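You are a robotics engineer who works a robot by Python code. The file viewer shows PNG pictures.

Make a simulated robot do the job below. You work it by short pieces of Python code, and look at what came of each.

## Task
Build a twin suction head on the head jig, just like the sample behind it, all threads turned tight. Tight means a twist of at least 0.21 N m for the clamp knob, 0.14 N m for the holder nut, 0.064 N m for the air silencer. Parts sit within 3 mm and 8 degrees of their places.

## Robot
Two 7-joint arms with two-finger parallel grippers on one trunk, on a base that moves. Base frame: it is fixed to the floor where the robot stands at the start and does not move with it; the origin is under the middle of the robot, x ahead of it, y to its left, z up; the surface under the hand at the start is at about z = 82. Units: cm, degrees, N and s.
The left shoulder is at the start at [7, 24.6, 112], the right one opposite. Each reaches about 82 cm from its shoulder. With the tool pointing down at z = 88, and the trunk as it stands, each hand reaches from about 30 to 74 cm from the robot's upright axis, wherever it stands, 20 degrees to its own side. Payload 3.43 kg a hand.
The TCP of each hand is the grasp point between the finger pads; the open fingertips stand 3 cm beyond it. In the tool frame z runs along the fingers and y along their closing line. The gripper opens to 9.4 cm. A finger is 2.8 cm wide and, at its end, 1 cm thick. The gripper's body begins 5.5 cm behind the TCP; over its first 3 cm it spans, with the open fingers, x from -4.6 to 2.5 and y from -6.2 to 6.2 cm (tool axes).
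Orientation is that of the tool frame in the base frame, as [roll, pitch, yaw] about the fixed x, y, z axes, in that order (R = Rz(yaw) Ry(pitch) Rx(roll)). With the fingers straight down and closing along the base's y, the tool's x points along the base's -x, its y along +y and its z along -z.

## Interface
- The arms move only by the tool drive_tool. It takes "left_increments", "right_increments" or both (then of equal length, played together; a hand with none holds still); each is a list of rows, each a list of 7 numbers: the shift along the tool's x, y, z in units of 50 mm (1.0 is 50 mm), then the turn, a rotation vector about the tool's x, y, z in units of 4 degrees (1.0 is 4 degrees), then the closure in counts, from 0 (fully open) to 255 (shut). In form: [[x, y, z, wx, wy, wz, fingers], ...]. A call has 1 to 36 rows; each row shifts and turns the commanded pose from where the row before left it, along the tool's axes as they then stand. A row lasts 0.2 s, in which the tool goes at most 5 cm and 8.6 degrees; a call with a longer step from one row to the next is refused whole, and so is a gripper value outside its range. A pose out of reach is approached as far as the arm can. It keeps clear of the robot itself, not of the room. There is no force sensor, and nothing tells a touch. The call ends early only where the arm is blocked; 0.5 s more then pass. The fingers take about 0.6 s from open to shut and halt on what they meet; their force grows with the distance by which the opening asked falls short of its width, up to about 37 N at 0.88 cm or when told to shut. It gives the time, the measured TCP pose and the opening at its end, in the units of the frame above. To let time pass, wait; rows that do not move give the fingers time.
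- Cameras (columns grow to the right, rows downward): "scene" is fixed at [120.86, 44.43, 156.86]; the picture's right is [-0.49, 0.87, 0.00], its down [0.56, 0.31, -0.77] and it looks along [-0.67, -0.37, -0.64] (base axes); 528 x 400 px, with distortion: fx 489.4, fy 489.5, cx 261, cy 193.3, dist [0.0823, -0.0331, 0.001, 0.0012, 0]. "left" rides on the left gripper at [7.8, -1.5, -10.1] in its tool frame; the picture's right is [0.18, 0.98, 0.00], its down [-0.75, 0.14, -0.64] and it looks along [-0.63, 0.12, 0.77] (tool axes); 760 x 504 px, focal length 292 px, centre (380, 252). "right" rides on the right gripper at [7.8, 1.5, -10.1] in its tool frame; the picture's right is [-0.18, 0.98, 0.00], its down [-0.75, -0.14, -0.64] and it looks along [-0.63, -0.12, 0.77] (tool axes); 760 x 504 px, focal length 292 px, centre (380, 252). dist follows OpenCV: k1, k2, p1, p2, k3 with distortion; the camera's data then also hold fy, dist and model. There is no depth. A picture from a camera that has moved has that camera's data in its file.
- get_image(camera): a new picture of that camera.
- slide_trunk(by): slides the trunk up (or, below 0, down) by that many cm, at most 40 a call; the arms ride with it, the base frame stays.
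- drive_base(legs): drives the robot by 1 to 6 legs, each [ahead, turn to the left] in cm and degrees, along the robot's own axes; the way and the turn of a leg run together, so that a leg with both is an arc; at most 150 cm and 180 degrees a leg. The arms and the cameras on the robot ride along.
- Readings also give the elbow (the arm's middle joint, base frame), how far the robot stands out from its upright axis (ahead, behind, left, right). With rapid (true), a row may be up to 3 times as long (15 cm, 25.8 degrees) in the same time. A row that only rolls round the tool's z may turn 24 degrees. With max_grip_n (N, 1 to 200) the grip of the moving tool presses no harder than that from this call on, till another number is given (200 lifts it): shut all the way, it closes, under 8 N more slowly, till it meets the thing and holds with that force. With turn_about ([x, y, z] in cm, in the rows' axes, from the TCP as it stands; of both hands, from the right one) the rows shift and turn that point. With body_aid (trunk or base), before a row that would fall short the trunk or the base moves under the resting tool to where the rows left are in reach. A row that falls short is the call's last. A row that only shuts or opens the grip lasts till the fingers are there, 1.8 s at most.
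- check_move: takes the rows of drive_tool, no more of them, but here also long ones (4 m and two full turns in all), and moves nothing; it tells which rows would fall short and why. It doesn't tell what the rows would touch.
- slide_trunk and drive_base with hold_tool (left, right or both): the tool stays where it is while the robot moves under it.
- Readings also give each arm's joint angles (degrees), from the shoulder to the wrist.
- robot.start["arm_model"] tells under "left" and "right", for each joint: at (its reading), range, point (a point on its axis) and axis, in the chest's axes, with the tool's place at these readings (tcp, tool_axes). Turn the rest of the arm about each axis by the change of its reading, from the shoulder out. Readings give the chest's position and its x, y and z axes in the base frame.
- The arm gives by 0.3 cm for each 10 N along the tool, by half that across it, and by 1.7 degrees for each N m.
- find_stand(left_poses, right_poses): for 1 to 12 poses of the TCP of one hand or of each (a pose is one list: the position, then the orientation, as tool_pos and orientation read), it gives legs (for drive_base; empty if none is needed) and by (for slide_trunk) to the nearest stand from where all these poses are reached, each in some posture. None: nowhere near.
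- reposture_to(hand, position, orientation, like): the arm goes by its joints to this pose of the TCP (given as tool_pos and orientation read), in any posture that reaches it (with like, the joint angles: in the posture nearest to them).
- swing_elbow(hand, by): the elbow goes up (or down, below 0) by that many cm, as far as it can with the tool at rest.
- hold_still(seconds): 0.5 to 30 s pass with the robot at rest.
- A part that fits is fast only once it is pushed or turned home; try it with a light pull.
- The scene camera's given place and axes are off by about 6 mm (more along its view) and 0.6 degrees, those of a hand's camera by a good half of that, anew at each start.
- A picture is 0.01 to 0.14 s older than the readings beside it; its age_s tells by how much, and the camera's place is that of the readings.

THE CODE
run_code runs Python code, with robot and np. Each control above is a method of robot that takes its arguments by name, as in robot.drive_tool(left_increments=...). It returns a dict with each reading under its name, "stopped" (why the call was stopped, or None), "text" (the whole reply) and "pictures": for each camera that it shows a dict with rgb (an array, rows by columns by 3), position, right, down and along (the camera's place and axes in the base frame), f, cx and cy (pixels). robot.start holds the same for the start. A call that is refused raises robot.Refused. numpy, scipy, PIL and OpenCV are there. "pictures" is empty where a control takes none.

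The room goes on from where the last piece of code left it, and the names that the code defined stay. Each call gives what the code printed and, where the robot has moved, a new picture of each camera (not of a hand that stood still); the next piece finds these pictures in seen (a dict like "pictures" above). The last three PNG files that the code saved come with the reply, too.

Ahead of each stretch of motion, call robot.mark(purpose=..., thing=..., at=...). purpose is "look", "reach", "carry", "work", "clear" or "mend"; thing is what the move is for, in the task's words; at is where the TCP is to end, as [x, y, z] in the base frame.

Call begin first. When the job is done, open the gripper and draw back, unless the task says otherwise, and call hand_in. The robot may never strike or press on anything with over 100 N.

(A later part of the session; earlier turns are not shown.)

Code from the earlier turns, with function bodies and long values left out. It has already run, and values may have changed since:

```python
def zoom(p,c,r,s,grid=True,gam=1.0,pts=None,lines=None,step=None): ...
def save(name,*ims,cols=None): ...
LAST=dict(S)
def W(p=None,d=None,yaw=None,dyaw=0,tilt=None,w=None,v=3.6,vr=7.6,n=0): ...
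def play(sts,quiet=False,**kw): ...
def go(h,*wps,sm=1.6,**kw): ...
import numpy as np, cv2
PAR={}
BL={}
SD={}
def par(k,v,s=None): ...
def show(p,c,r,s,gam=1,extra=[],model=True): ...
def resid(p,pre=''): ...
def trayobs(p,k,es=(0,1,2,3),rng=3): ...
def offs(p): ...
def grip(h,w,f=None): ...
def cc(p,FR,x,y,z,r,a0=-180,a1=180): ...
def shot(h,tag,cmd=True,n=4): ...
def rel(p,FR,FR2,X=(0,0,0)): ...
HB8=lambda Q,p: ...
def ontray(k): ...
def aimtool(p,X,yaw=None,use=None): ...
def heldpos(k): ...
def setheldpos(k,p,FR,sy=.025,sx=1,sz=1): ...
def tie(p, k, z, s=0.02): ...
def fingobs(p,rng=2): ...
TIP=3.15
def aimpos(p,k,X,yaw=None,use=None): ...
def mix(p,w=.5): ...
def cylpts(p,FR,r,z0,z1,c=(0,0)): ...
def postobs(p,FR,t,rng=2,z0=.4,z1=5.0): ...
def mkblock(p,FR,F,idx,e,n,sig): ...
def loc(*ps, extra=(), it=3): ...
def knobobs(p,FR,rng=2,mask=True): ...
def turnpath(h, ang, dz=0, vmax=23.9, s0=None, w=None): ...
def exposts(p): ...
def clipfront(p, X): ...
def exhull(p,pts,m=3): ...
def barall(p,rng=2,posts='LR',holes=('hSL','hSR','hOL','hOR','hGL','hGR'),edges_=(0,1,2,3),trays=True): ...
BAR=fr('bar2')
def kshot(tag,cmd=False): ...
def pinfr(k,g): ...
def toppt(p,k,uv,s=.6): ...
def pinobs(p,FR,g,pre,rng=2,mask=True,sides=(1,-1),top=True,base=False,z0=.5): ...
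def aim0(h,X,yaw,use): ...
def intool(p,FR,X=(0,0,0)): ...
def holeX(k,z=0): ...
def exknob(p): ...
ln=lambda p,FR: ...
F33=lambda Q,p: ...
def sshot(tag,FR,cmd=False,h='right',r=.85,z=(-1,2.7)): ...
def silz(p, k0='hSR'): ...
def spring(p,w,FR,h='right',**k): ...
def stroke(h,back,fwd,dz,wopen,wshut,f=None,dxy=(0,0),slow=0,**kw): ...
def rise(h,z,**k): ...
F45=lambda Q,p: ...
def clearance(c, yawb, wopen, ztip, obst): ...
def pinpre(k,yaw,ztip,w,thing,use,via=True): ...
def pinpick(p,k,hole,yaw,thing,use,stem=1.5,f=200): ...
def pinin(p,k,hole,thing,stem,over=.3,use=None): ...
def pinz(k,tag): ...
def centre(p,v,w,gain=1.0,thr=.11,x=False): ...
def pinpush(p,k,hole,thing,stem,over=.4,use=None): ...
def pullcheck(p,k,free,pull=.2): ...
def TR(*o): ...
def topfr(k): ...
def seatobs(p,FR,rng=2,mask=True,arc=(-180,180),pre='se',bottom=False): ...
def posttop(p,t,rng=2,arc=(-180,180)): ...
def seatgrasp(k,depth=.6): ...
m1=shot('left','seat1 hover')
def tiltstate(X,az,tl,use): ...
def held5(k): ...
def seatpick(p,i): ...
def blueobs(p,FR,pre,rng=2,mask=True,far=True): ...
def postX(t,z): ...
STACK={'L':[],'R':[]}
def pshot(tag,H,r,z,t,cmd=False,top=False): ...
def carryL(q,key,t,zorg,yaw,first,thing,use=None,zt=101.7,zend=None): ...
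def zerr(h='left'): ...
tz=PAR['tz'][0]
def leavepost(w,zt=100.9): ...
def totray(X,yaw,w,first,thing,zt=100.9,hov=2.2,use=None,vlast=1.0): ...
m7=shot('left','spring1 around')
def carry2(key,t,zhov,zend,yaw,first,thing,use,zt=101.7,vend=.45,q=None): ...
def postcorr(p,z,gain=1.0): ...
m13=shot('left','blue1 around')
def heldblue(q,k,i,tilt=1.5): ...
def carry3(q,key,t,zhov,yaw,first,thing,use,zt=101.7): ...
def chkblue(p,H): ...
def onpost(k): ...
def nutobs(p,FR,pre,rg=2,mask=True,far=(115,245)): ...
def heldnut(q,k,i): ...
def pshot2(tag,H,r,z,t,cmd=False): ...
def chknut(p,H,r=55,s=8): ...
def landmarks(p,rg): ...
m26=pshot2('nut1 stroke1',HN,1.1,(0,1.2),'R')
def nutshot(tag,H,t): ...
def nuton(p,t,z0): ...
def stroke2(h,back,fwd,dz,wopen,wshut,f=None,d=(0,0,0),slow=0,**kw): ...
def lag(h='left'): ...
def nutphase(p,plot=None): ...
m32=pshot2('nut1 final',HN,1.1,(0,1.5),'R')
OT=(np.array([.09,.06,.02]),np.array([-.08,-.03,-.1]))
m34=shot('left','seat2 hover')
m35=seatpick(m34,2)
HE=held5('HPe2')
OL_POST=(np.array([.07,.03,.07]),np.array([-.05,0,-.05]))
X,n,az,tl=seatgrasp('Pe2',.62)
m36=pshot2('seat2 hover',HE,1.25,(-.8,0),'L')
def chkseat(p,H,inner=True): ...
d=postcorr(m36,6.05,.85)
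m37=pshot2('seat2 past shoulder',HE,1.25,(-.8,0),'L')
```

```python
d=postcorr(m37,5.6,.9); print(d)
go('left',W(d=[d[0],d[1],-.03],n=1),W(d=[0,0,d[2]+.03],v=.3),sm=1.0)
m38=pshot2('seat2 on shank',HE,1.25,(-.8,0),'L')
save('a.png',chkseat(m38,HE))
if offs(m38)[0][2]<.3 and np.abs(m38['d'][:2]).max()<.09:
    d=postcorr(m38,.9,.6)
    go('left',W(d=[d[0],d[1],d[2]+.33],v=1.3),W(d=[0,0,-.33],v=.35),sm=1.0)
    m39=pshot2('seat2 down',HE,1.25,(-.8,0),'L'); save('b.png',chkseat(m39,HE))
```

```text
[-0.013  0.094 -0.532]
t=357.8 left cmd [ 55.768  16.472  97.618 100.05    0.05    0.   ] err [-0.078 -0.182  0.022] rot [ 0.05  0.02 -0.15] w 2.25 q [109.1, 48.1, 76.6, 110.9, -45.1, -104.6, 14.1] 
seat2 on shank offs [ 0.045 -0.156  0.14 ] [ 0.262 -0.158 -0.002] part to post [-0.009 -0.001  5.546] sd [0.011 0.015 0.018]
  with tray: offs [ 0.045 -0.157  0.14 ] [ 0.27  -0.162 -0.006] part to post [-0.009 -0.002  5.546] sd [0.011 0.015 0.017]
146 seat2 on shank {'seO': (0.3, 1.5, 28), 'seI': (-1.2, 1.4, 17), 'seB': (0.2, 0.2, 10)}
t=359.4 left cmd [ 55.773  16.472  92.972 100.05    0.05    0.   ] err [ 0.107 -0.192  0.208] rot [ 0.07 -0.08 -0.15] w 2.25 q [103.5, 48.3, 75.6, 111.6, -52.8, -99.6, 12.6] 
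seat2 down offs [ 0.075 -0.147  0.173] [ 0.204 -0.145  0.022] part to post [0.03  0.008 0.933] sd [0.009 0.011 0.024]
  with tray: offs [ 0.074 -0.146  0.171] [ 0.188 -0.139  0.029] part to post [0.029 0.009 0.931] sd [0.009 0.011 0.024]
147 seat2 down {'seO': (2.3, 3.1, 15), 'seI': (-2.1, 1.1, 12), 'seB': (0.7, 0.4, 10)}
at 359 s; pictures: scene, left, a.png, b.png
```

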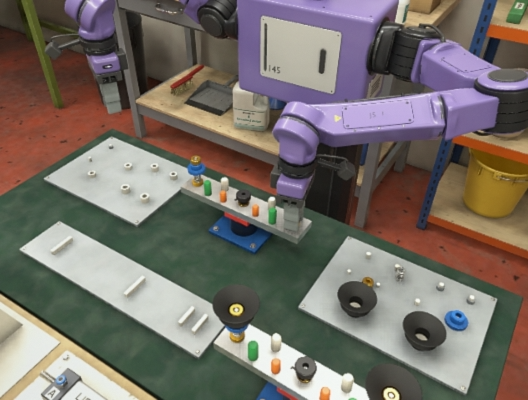

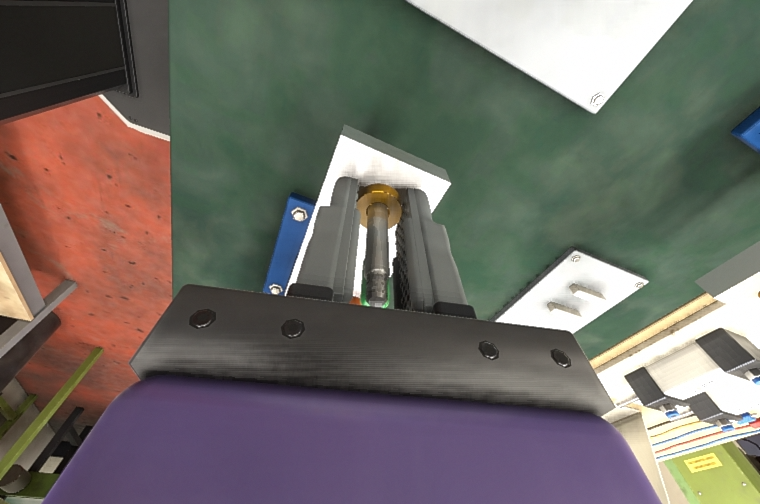

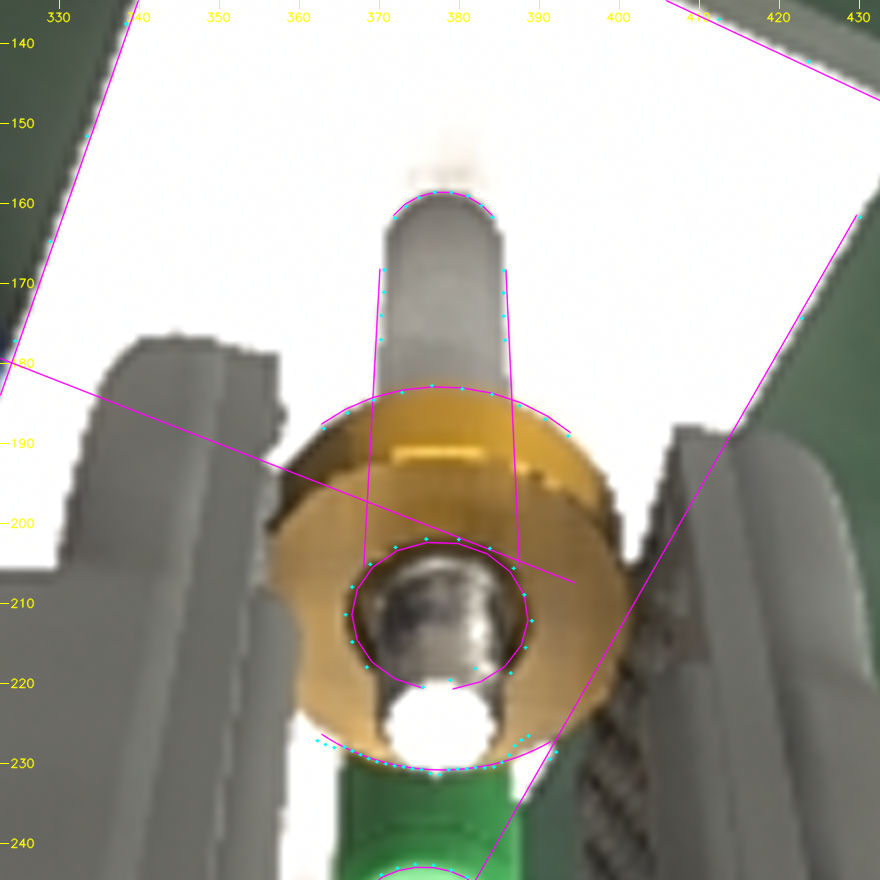

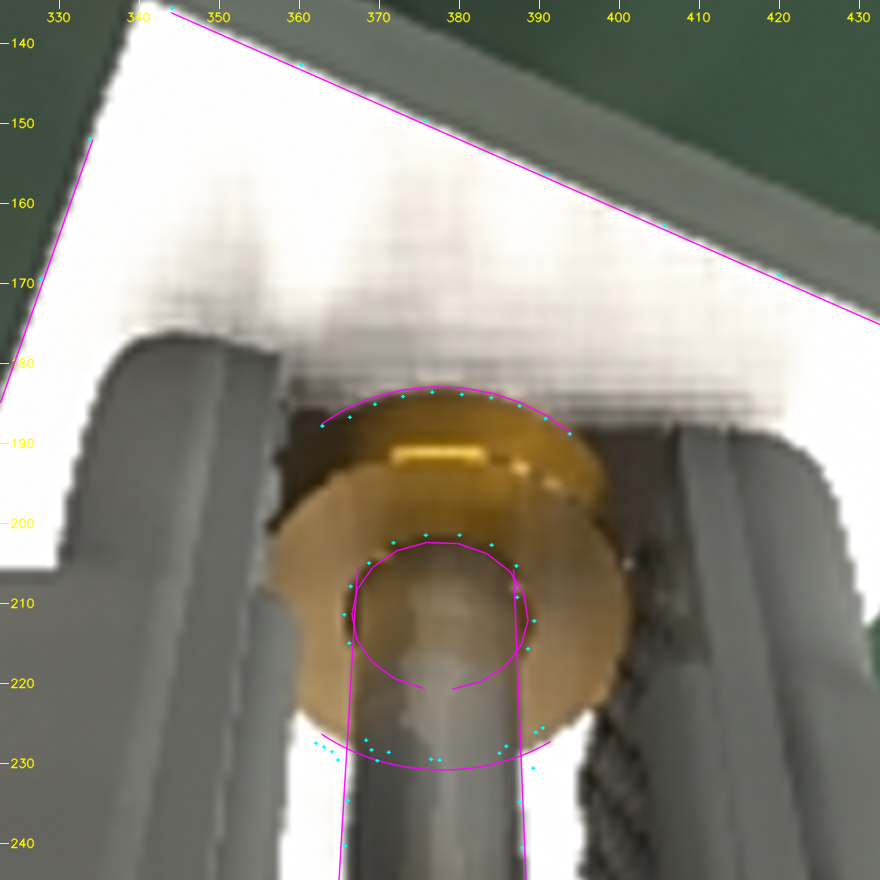

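```python
STACK['L'].append((1.25,0,.8))
robot.mark(purpose='clear',thing='spring seat',at=[55.8,16.5,101.2])
grip('left',3.1)
X=np.r_[PAR['Pp2']+[.04,-.03],tz+1.5+TIP]
pl,s=totray(X,95,3.1,[rise('left',101.2,v=3.0)],'spring',zt=101.2,use=OT)
for r_ in pl: 
    d=np.linalg.norm(r_[:2]-postX('L',0)[:2])
    if .2<d<6: print(round(d,1),round(r_[2]-TIP-postX('L',6.77)[2],2),end='; ')
robot.mark(purpose='reach',thing='spring',at=list(s[:3])); play({'left':pl})
m40=shot('left','spring2 around')
for rg in(4,2): trayobs(m40,'trayL',rng=rg); blueobs(m40,ontray('Pb2'),'b2',rg); [BL.pop((m40['id'],k),None) for k in('b2F','b2B')]; loc(m40)
print(offs(m40),intool(m40,ontray('Pp2')),SD['p%d'%m40['id']])
def sprlines(p,F,x=0,y=0): return [cc(p,F,x,y,2.7,.76),cc(p,F,x,y,2.7,.58),cc(p,F,x,y,.08,.76,-90,90)]
par('HPp2',[-.045,-.015,intool(m40,ontray('Pp2'))[2]],[.05,.03,.04]); HP=heldpos('HPp2')
save('a.png',zoom(m40,(378,205),40,11,lines=sprlines(m40,HP)),zoom(m7,(378,205),40,11,lines=sprlines(m7,heldpos('HPp1'))))
```

```text
t=360.0 left cmd [ 55.773  16.472  92.972 100.05    0.05    0.   ] err [-0.073  0.058  0.148] rot [ 0.05  0.02 -0.15] w 3.04 q [103.5, 48.5, 75.5, 111.7, -52.8, -99.6, 12.6] 
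15 every row is in reach
1.4 1.31; 4.6 1.55; t=363.4 left cmd [52.556 37.815 87.26  95.1    0.08   0.03 ] err [ 0.044 -0.065  0.05 ] rot [-0.2   0.16 -0.2 ] w 3.04 q [100.3, 82.4, 69.7, 114.6, -63.6, -96.2, -23.5] 
(array([ 0.121, -0.036,  0.039]), array([-0.211,  0.04 , -0.149])) [ 0.142 -0.054  4.668] [0.014 0.052 0.023 0.076 0.068 0.069]
at 363 s; pictures: scene, left, a.png
```

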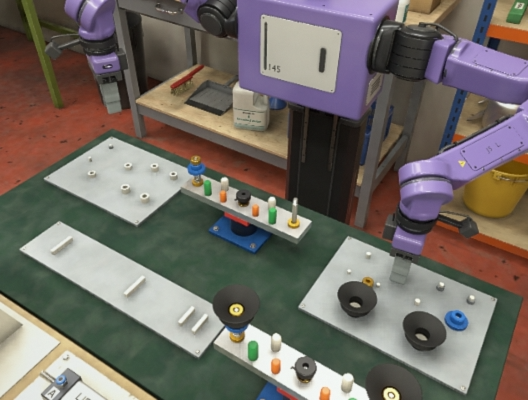

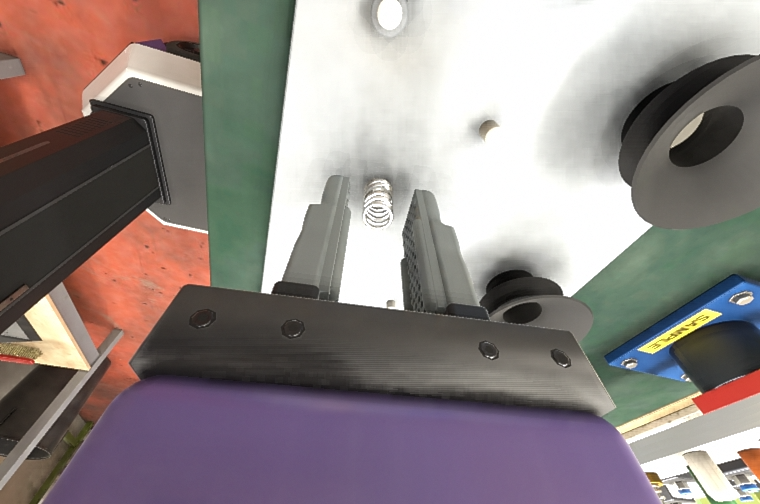

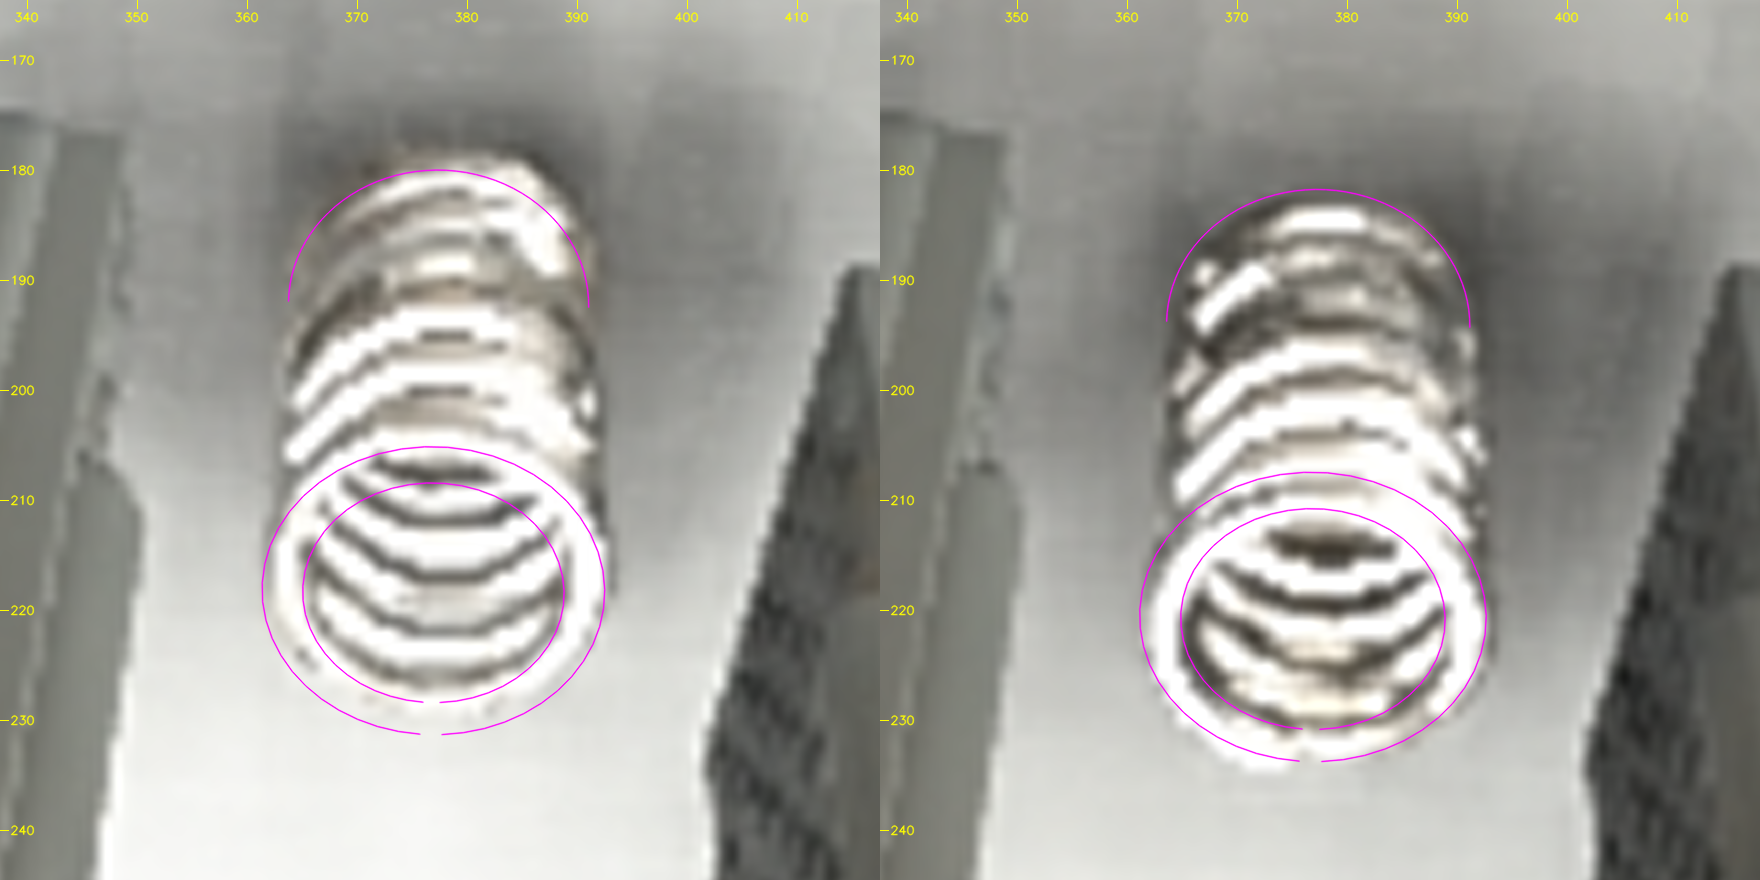

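```python
grip('left',0.9)
m41=shot('left','spring2 gripped',cmd=False)
for rg in(4,2): trayobs(m41,'trayL',rng=rg); loc(m41)
z=intool(m41,ontray('Pp2'))[2]; print(offs(m41),z)
par('HPp2',[.07,-.005,4.65],[.05,.03,.04])
im1=zoom(m41,(378,205),40,11,lines=sprlines(m41,HP))
assert 1.35<LAST['left_gripper_width']<1.55
OL_POST=(np.array([.05,-.1,.13]),np.array([.15,-.1,0]))
carry3(m41,'HPp2','L',7.05,100,[W(d=[0,0,2.0],v=1.5),W(d=[0,0,3.0],v=3)],'spring',OL_POST)
m42=pshot2('spring2 hover',HP,.8,(0,2.8),'L')
save('a.png',im1,zoom(m42,(378,200),40,11,lines=sprlines(m42,HP)+[cc(m42,BAR,0,12,5.5,.5)]))
```

```text
t=364.6 left cmd [52.556 37.815 87.26  95.1    0.08   0.03 ] err [ 0.044 -0.055  0.1  ] rot [ 0.05 -0.32 -0.2 ] w 1.46 q [100.4, 82.6, 69.7, 114.9, -64.2, -96.1, -23.4] 
(array([ 0.111, -0.065,  0.099]), array([-0.015, -0.366, -0.157])) 4.728383978614703
14 every row is in reach
t=367.7 left cmd [ 55.788  16.393 101.298 100.     -0.15    0.1  ] err [-0.038 -0.093  0.212] rot [ 0.12  0.1  -0.2 ] w 1.46 q [111.6, 47.9, 79.3, 109.5, -38.9, -110.2, 16.0] 
spring2 hover offs [-0.047 -0.09   0.171] [ 0.15   0.082 -0.1  ] part to post [-0.112  0.003  7.091] sd [0.015 0.02  0.03 ]
  with tray: offs [-0.047 -0.093  0.174] [ 0.165  0.076 -0.108] part to post [-0.111  0.002  7.094] sd [0.015 0.019 0.03 ]
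at 368 s; pictures: scene, left, a.png
```

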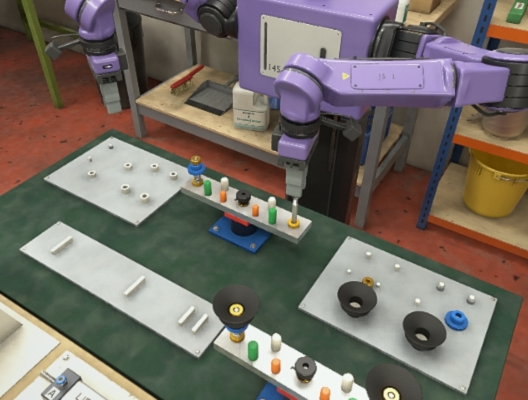

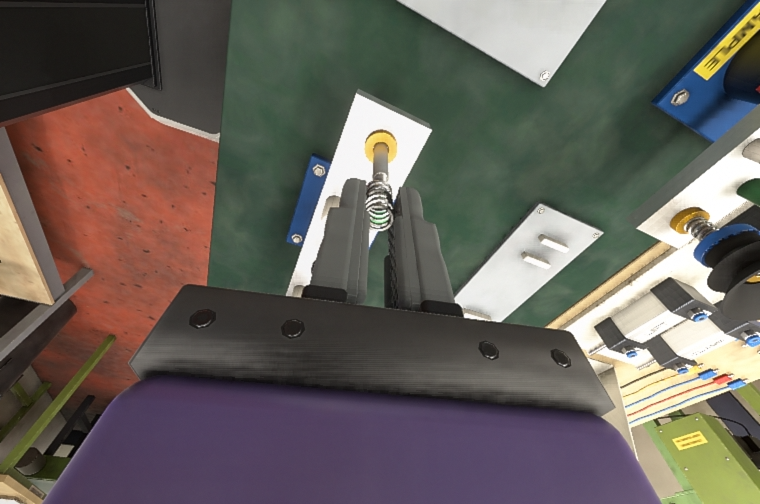

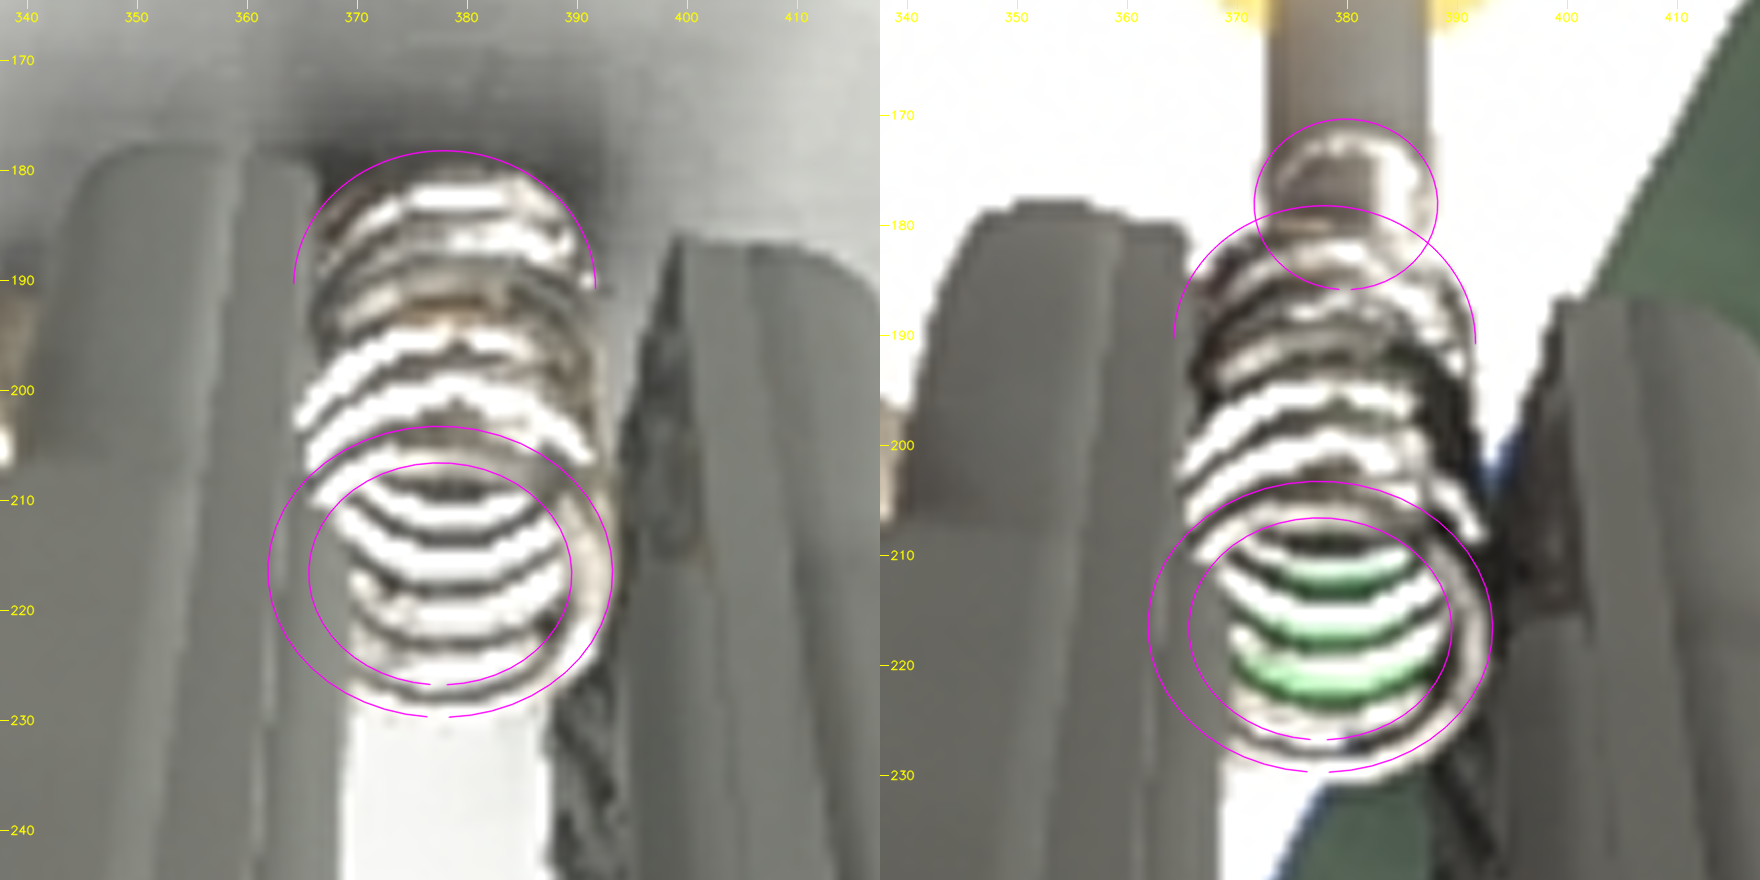

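```python
par('HPp2',[-.02,.005,4.72],[.05,.03,.04])
m42['d']=rel(m42,HP,BAR)[0]-[0,12,0]; print(m42['d'])
d=postcorr(m42,5.2,.9); print(d)
go('left',W(d=[d[0],d[1],-.15],n=1),W(d=[0,0,d[2]+.15],v=.4),sm=1.0)
m43=pshot2('spring2 past shoulder',HP,.8,(0,2.8),'L')
save('a.png',zoom(m43,(378,200),40,11,lines=sprlines(m43,HP)))
if offs(m43)[0][2]<.3 and np.abs(m43['d'][:2]).max()<.09:
    d=postcorr(m43,.85,.6)
    go('left',W(d=[d[0],d[1],d[2]+.33],v=1.2),W(d=[0,0,-.33],v=.35),sm=1.0)
    m44=pshot2('spring2 down',HP,.8,(0,2.8),'L'); save('b.png',zoom(m44,(378,215),60,8))
```

```text
[-0.081 -0.084  7.024]
[ 0.077  0.071 -1.824]
t=369.7 left cmd [ 55.865  16.464  99.474 100.     -0.15    0.1  ] err [-0.015 -0.014  0.146] rot [ 0.1  0.2 -0.1] w 1.46 q [109.7, 48.0, 78.4, 109.9, -42.0, -107.6, 14.8] 
spring2 past shoulder offs [ 0.019 -0.123  0.145] [ 0.159  0.15  -0.063] part to post [ 0.055 -0.034  5.171] sd [0.016 0.018 0.026]
  with tray: offs [ 0.019 -0.123  0.146] [ 0.164  0.148 -0.066] part to post [ 0.056 -0.035  5.172] sd [0.016 0.018 0.025]
t=371.3 left cmd [ 55.833  16.487  95.152 100.     -0.15    0.1  ] err [ 0.027 -0.217  0.098] rot [ 0.12  0.1  -0.1 ] w 1.46 q [104.1, 48.5, 77.9, 111.1, -49.4, -103.1, 13.6] 
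spring2 down offs [ 0.035 -0.161  0.122] [ 0.31   0.065 -0.06 ] part to post [ 0.051 -0.038  0.826] sd [0.013 0.013 0.018]
  with tray: offs [ 0.035 -0.161  0.121] [ 0.305  0.067 -0.058] part to post [ 0.05  -0.038  0.825] sd [0.013 0.013 0.017]
at 371 s; pictures: scene, left, a.png, b.png
```

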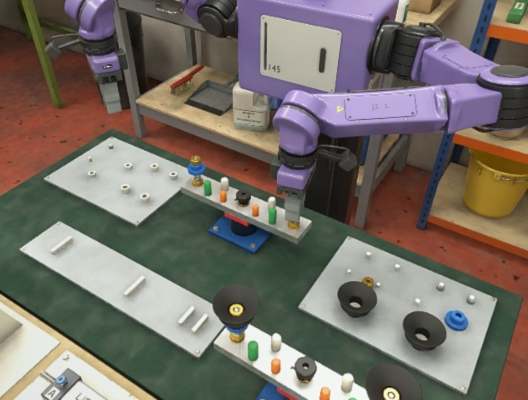

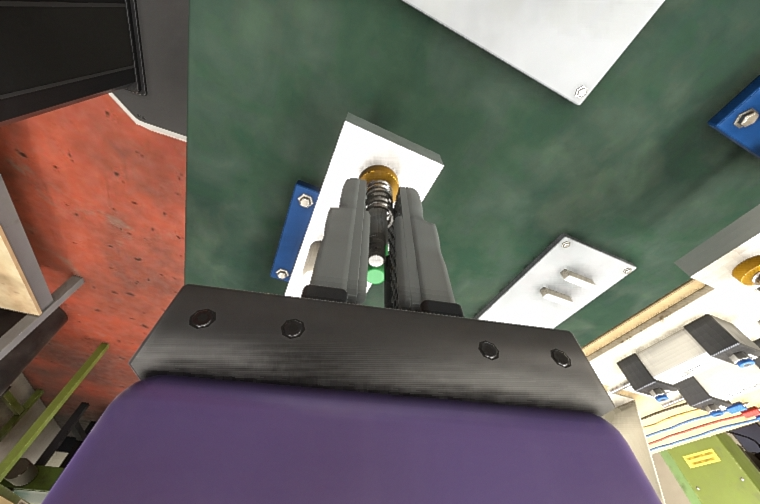

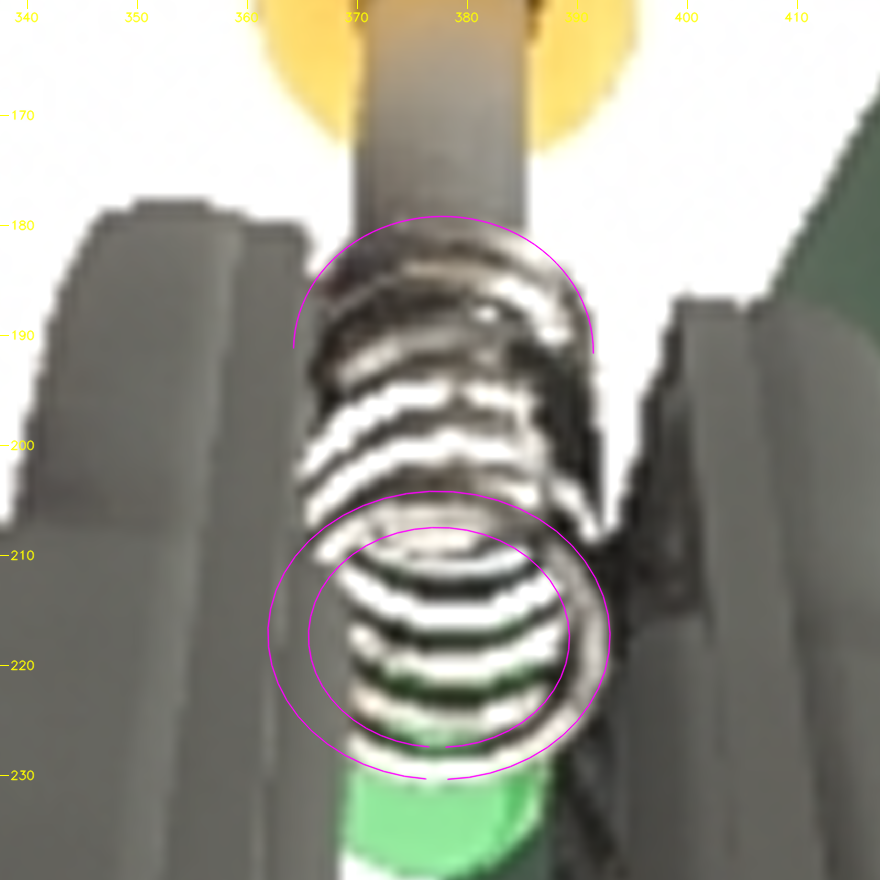

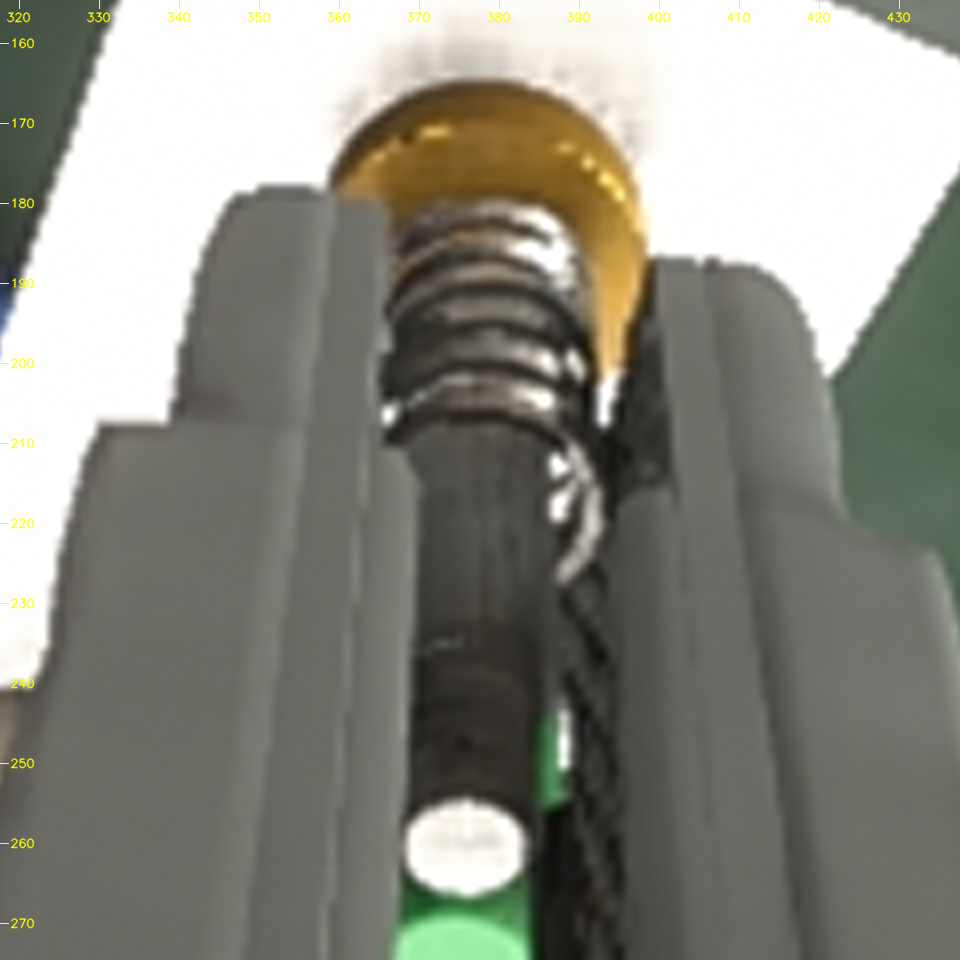

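```python
STACK['L'].append((.8,.8,3.6))
robot.mark(purpose='clear',thing='spring',at=[55.8,16.5,101.2])
grip('left',2.6)
X=np.r_[PAR['Pb2'],tz+1.0+TIP]
OT=(np.array([.11,.02,.04]),np.array([-.1,0,-.1]))
pl,s=totray(X,97,3.4,[rise('left',101.2,v=3.0)],'holder',zt=101.2,hov=1.8,use=OT)
robot.mark(purpose='reach',thing='blue holder',at=list(s[:3])); play({'left':pl})
m45=shot('left','blue2 around')
for rg in(4,2):
    trayobs(m45,'trayL',rng=rg); blueobs(m45,ontray('Pb2'),'b2',rg); BL.pop((m45['id'],'b2F'),None); loc(m45,extra=['Pb2'] if rg==2 else [])
print(offs(m45),intool(m45,ontray('Pb2')),SD['p%d'%m45['id']]); resid(m45)
save('a.png',show(m45,(378,205),50,9))
```

```text
t=371.9 left cmd [ 55.833  16.487  95.152 100.     -0.15    0.1  ] err [ 0.037 -0.207  0.068] rot [ 0.12  0.1  -0.1 ] w 2.56 q [104.1, 48.5, 77.9, 111.1, -49.4, -103.1, 13.6] 
17 every row is in reach
t=375.8 left cmd [57.166 49.388 86.74  97.1    0.1    0.   ] err [ 0.024 -0.118  0.2  ] rot [-0.21  0.09 -0.3 ] w 3.36 q [99.8, 80.0, 69.8, 91.1, -59.8, -95.1, -43.6] 
(array([ 0.15 , -0.045,  0.148]), array([-0.172,  0.045, -0.215])) [ 0.074 -0.03   4.258] [0.007 0.007 0.012 0.07  0.051 0.042]
153 blue2 around {'camread': (0.2, 0.5, 6), 'cmd': (-0.3, 1.2, 6), 'trayL0': (0.0, 0.2, 12), 'trayL1': (0.0, 0.1, 24), 'trayL2': (0.2, 0.1, 7), 'b2I': (-0.1, 0.2, 16), 'b2T': (0.1, 0.1, 14), 'b2B': (-0.0, 0.4, 13)}
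at 376 s; pictures: scene, left, a.png
```

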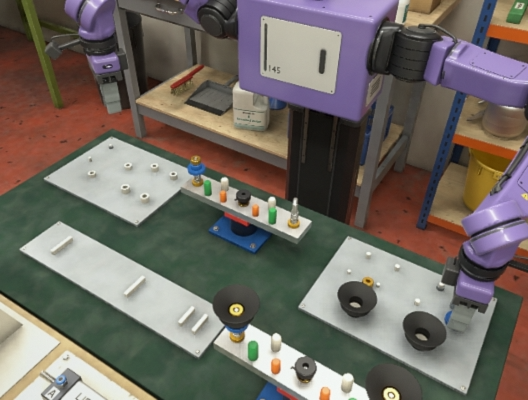

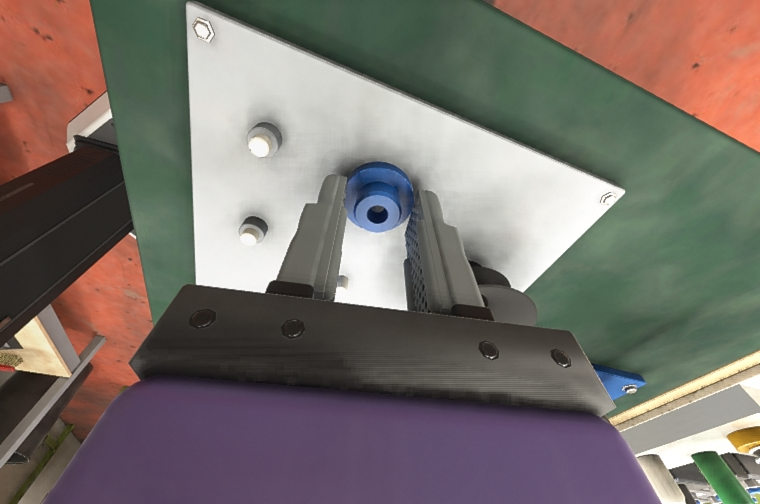

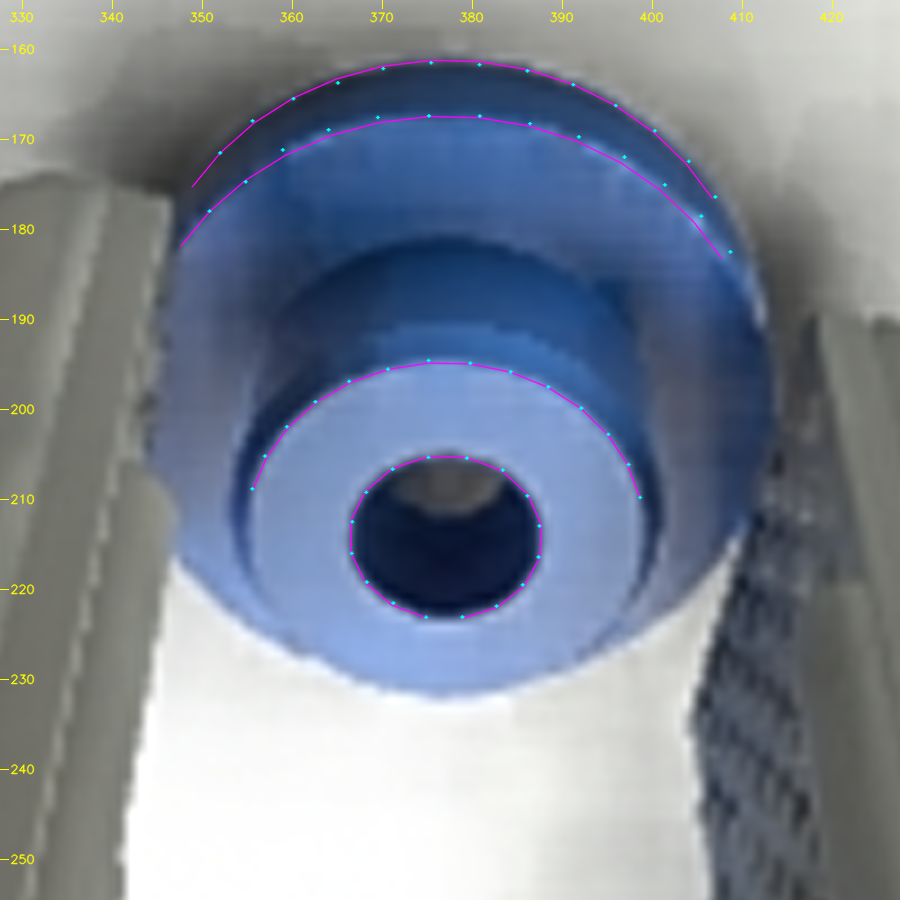

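```python
grip('left',1.4)
m46=shot('left','blue2 gripped',cmd=False)
for rg in(4,2): trayobs(m46,'trayL',rng=rg); loc(m46)
HB=heldblue(m46,'HPb2',2)
assert 2.2<LAST['left_gripper_width']<2.35 and np.abs(PAR['HPb2'][3:]).max()<2
OL_POST=(np.array([.02,-.11,.14]),np.array([.18,0,-.05]))
carry3(m46,'HPb2','L',7.05,100,[W(d=[0,0,1.8],v=.9),W(d=[0,0,3.2],v=3)],'blue holder',OL_POST)
m47=pshot2('blue2 hover',HB,1.9,(0,2.1),'L')
save('a.png',show(m46,(378,195),55,8),chkblue(m47,HB))
```

```text
t=376.3 left cmd [57.166 49.388 86.74  97.1    0.1    0.   ] err [ 0.024 -0.118  0.19 ] rot [-0.21  0.09 -0.3 ] w 2.24 q [99.8, 80.0, 69.8, 91.1, -59.8, -95.1, -43.6] 
(array([ 0.14 , -0.059,  0.13 ]), array([-0.204,  0.062, -0.229])) [ 0.09  -0.016  4.24 ]
HPb2 [ 0.095  0.009  4.237 -0.202  0.032] +- [0.017 0.018 0.027 0.512 0.413]
154 blue2 gripped {'hbI': (-0.1, 0.1, 16), 'hbT': (0.1, 0.2, 14), 'hbB': (-0.0, 0.7, 14)}
17 every row is in reach
t=380.0 left cmd [ 55.809  16.376 100.875 100.05   -0.18   -0.   ] err [ 0.141 -0.256  0.145] rot [ 0.02 -0.23 -0.25] w 2.24 q [111.4, 47.8, 78.8, 109.6, -40.2, -108.7, 15.4] 
blue2 hover offs [ 0.1   -0.206  0.187] [ 0.031 -0.297 -0.138] part to post [ 0.108 -0.101  7.097] sd [0.017 0.02  0.027]
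  with tray: offs [ 0.101 -0.208  0.19 ] [ 0.044 -0.301 -0.145] part to post [ 0.11  -0.102  7.1  ] sd [0.017 0.019 0.026]
155 blue2 hover {'hbI': (-0.1, 0.2, 16), 'hbT': (0.1, 0.2, 14), 'hbB': (-0.2, 0.3, 14), 'hbF': (-0.3, 1.2, 12)}
at 380 s; pictures: scene, left, a.png
```

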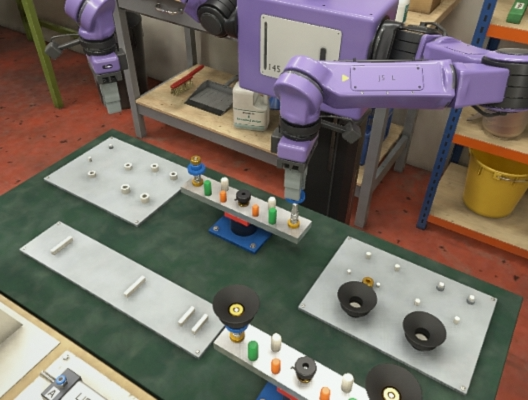

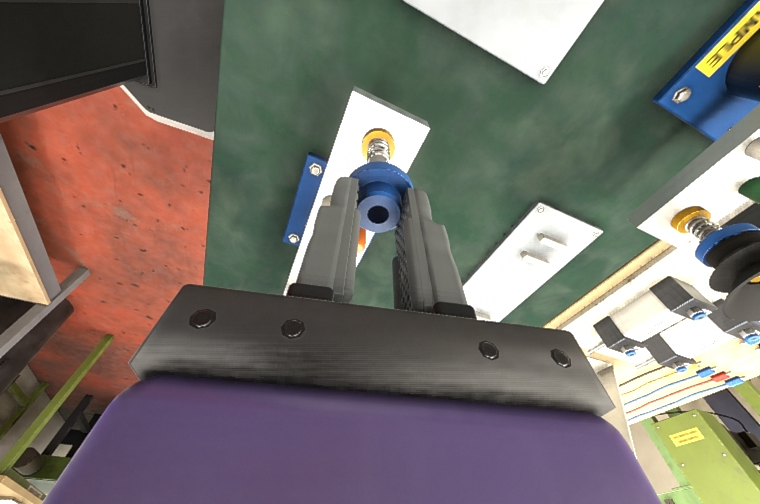

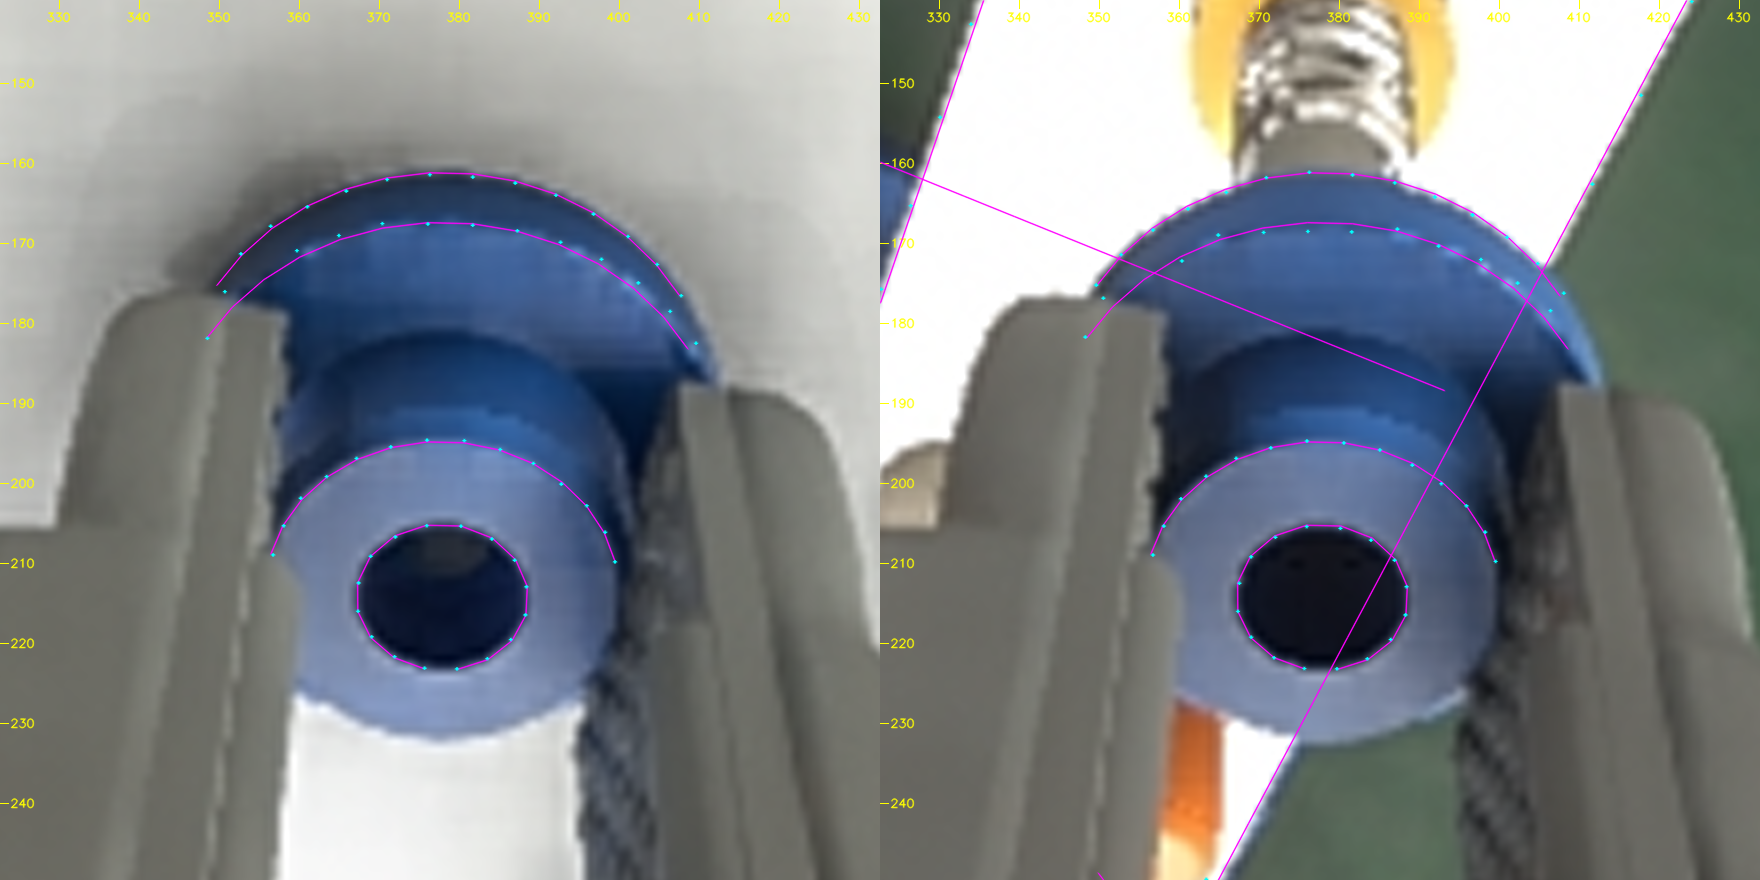

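```python
d=postcorr(m47,5.4,.9); print(d)
go('left',W(d=[d[0],d[1],-.2],n=1.2),W(d=[0,0,d[2]+.2],v=.4),sm=1.0)
m48=pshot2('blue2 at shoulder',HB,1.9,(0,2.1),'L')
save('a.png',chkblue(m48,HB))
```

```text
[-0.093  0.098 -1.7  ]
t=381.7 left cmd [ 55.716  16.473  99.175 100.05   -0.18   -0.   ] err [ 0.124 -0.163  0.095] rot [ 0.03 -0.33 -0.25] w 2.24 q [108.7, 48.6, 79.4, 110.6, -43.1, -107.5, 15.2] 
blue2 at shoulder offs [ 0.112 -0.147  0.194] [ 0.019 -0.367 -0.135] part to post [0.025 0.05  5.403] sd [0.016 0.018 0.022]
  with tray: offs [ 0.113 -0.149  0.196] [ 0.031 -0.371 -0.141] part to post [0.027 0.05  5.406] sd [0.015 0.018 0.022]
156 blue2 at shoulder {'hbI': (-0.1, 1.3, 15), 'hbT': (0.0, 0.2, 14), 'hbB': (-0.3, 0.4, 14), 'hbF': (-0.6, 1.3, 12)}
at 382 s; pictures: scene, left, a.png
```

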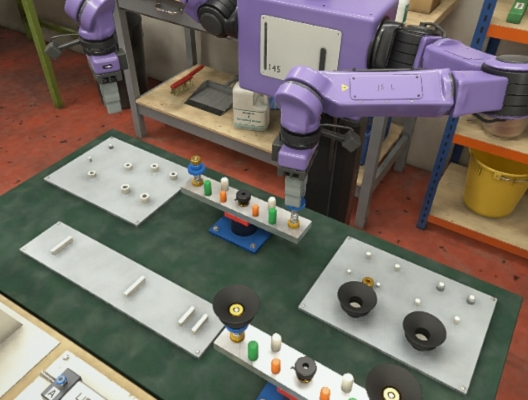

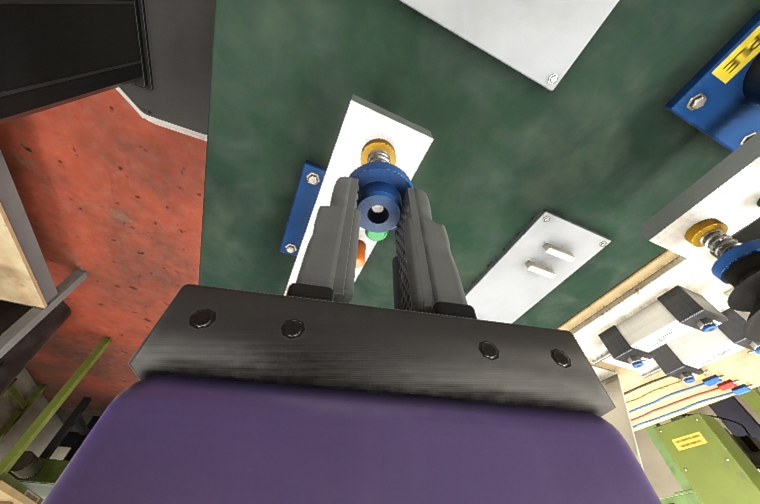

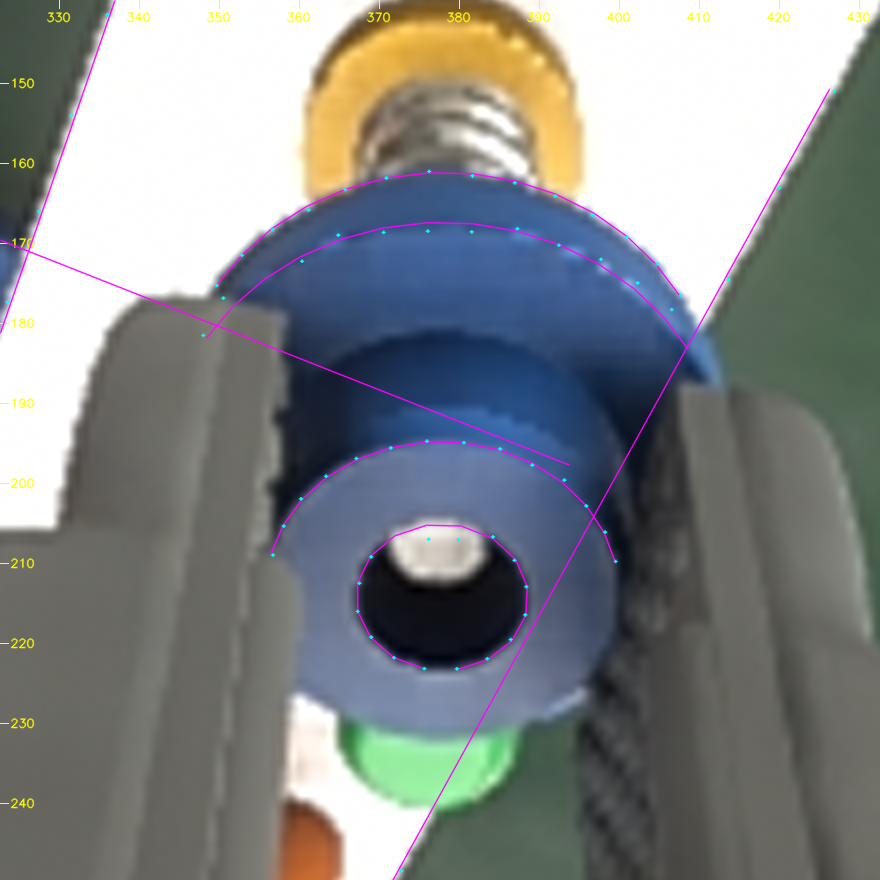

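```python
d=postcorr(m48,3.55,.8); print(d)
go('left',W(d=[d[0],d[1],-.55],v=.4),sm=1.0)
assert zerr()<.35
go('left',W(d=[0,0,d[2]+.55],v=.5),sm=1.0)
m49=pshot2('blue2 down',HB,1.9,(0,2.1),'L')
save('a.png',chkblue(m49,HB))
c1=np.array([63.7,33.0,85]); c2=np.array([64.45,45,85])
save('b.png',zoom(m7,(675,235),85,4,gam=.6),zoom(m13,(578,195),105,3.3,gam=.6),zoom(m40,(690,140),(70,100),3.4,gam=.6),zoom(m1,(660,175),90,3.8,gam=.6),cols=2)
save('c.png',zoom(m26,(60,315),55,6,gam=.6),zoom(m32,(50,310),50,6.6,gam=.6),zoom(m40,(535,310),60,5.5,gam=.6),zoom(m42,(715,260),(45,60),5.5,gam=.6),cols=2)
```

```text
[-0.024 -0.038 -1.856]
t=382.7 left cmd [ 55.692  16.435  98.625 100.05   -0.18   -0.   ] err [ 0.108 -0.025  0.045] rot [ 0.02 -0.23 -0.25] w 2.24 q [108.1, 48.7, 79.1, 110.9, -44.1, -106.7, 14.9] 
t=384.0 left cmd [ 55.692  16.435  97.319 100.05   -0.18   -0.   ] err [ 0.128 -0.095  0.071] rot [ 0.05 -0.43 -0.25] w 2.24 q [106.9, 48.7, 78.4, 111.2, -46.3, -105.0, 14.3] 
blue2 down offs [ 0.097 -0.108  0.153] [ 0.105 -0.42  -0.158] part to post [-0.008  0.056  3.507] sd [0.014 0.016 0.018]
  with tray: offs [ 0.097 -0.107  0.152] [ 0.103 -0.419 -0.157] part to post [-0.008  0.056  3.507] sd [0.014 0.015 0.018]
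157 blue2 down {'hbI': (-0.4, 1.4, 16), 'hbT': (0.0, 0.8, 10), 'hbB': (-0.2, 0.3, 14), 'hbF': (-0.1, 1.3, 12)}
at 384 s; pictures: scene, left, a.png, b.png, c.png
```

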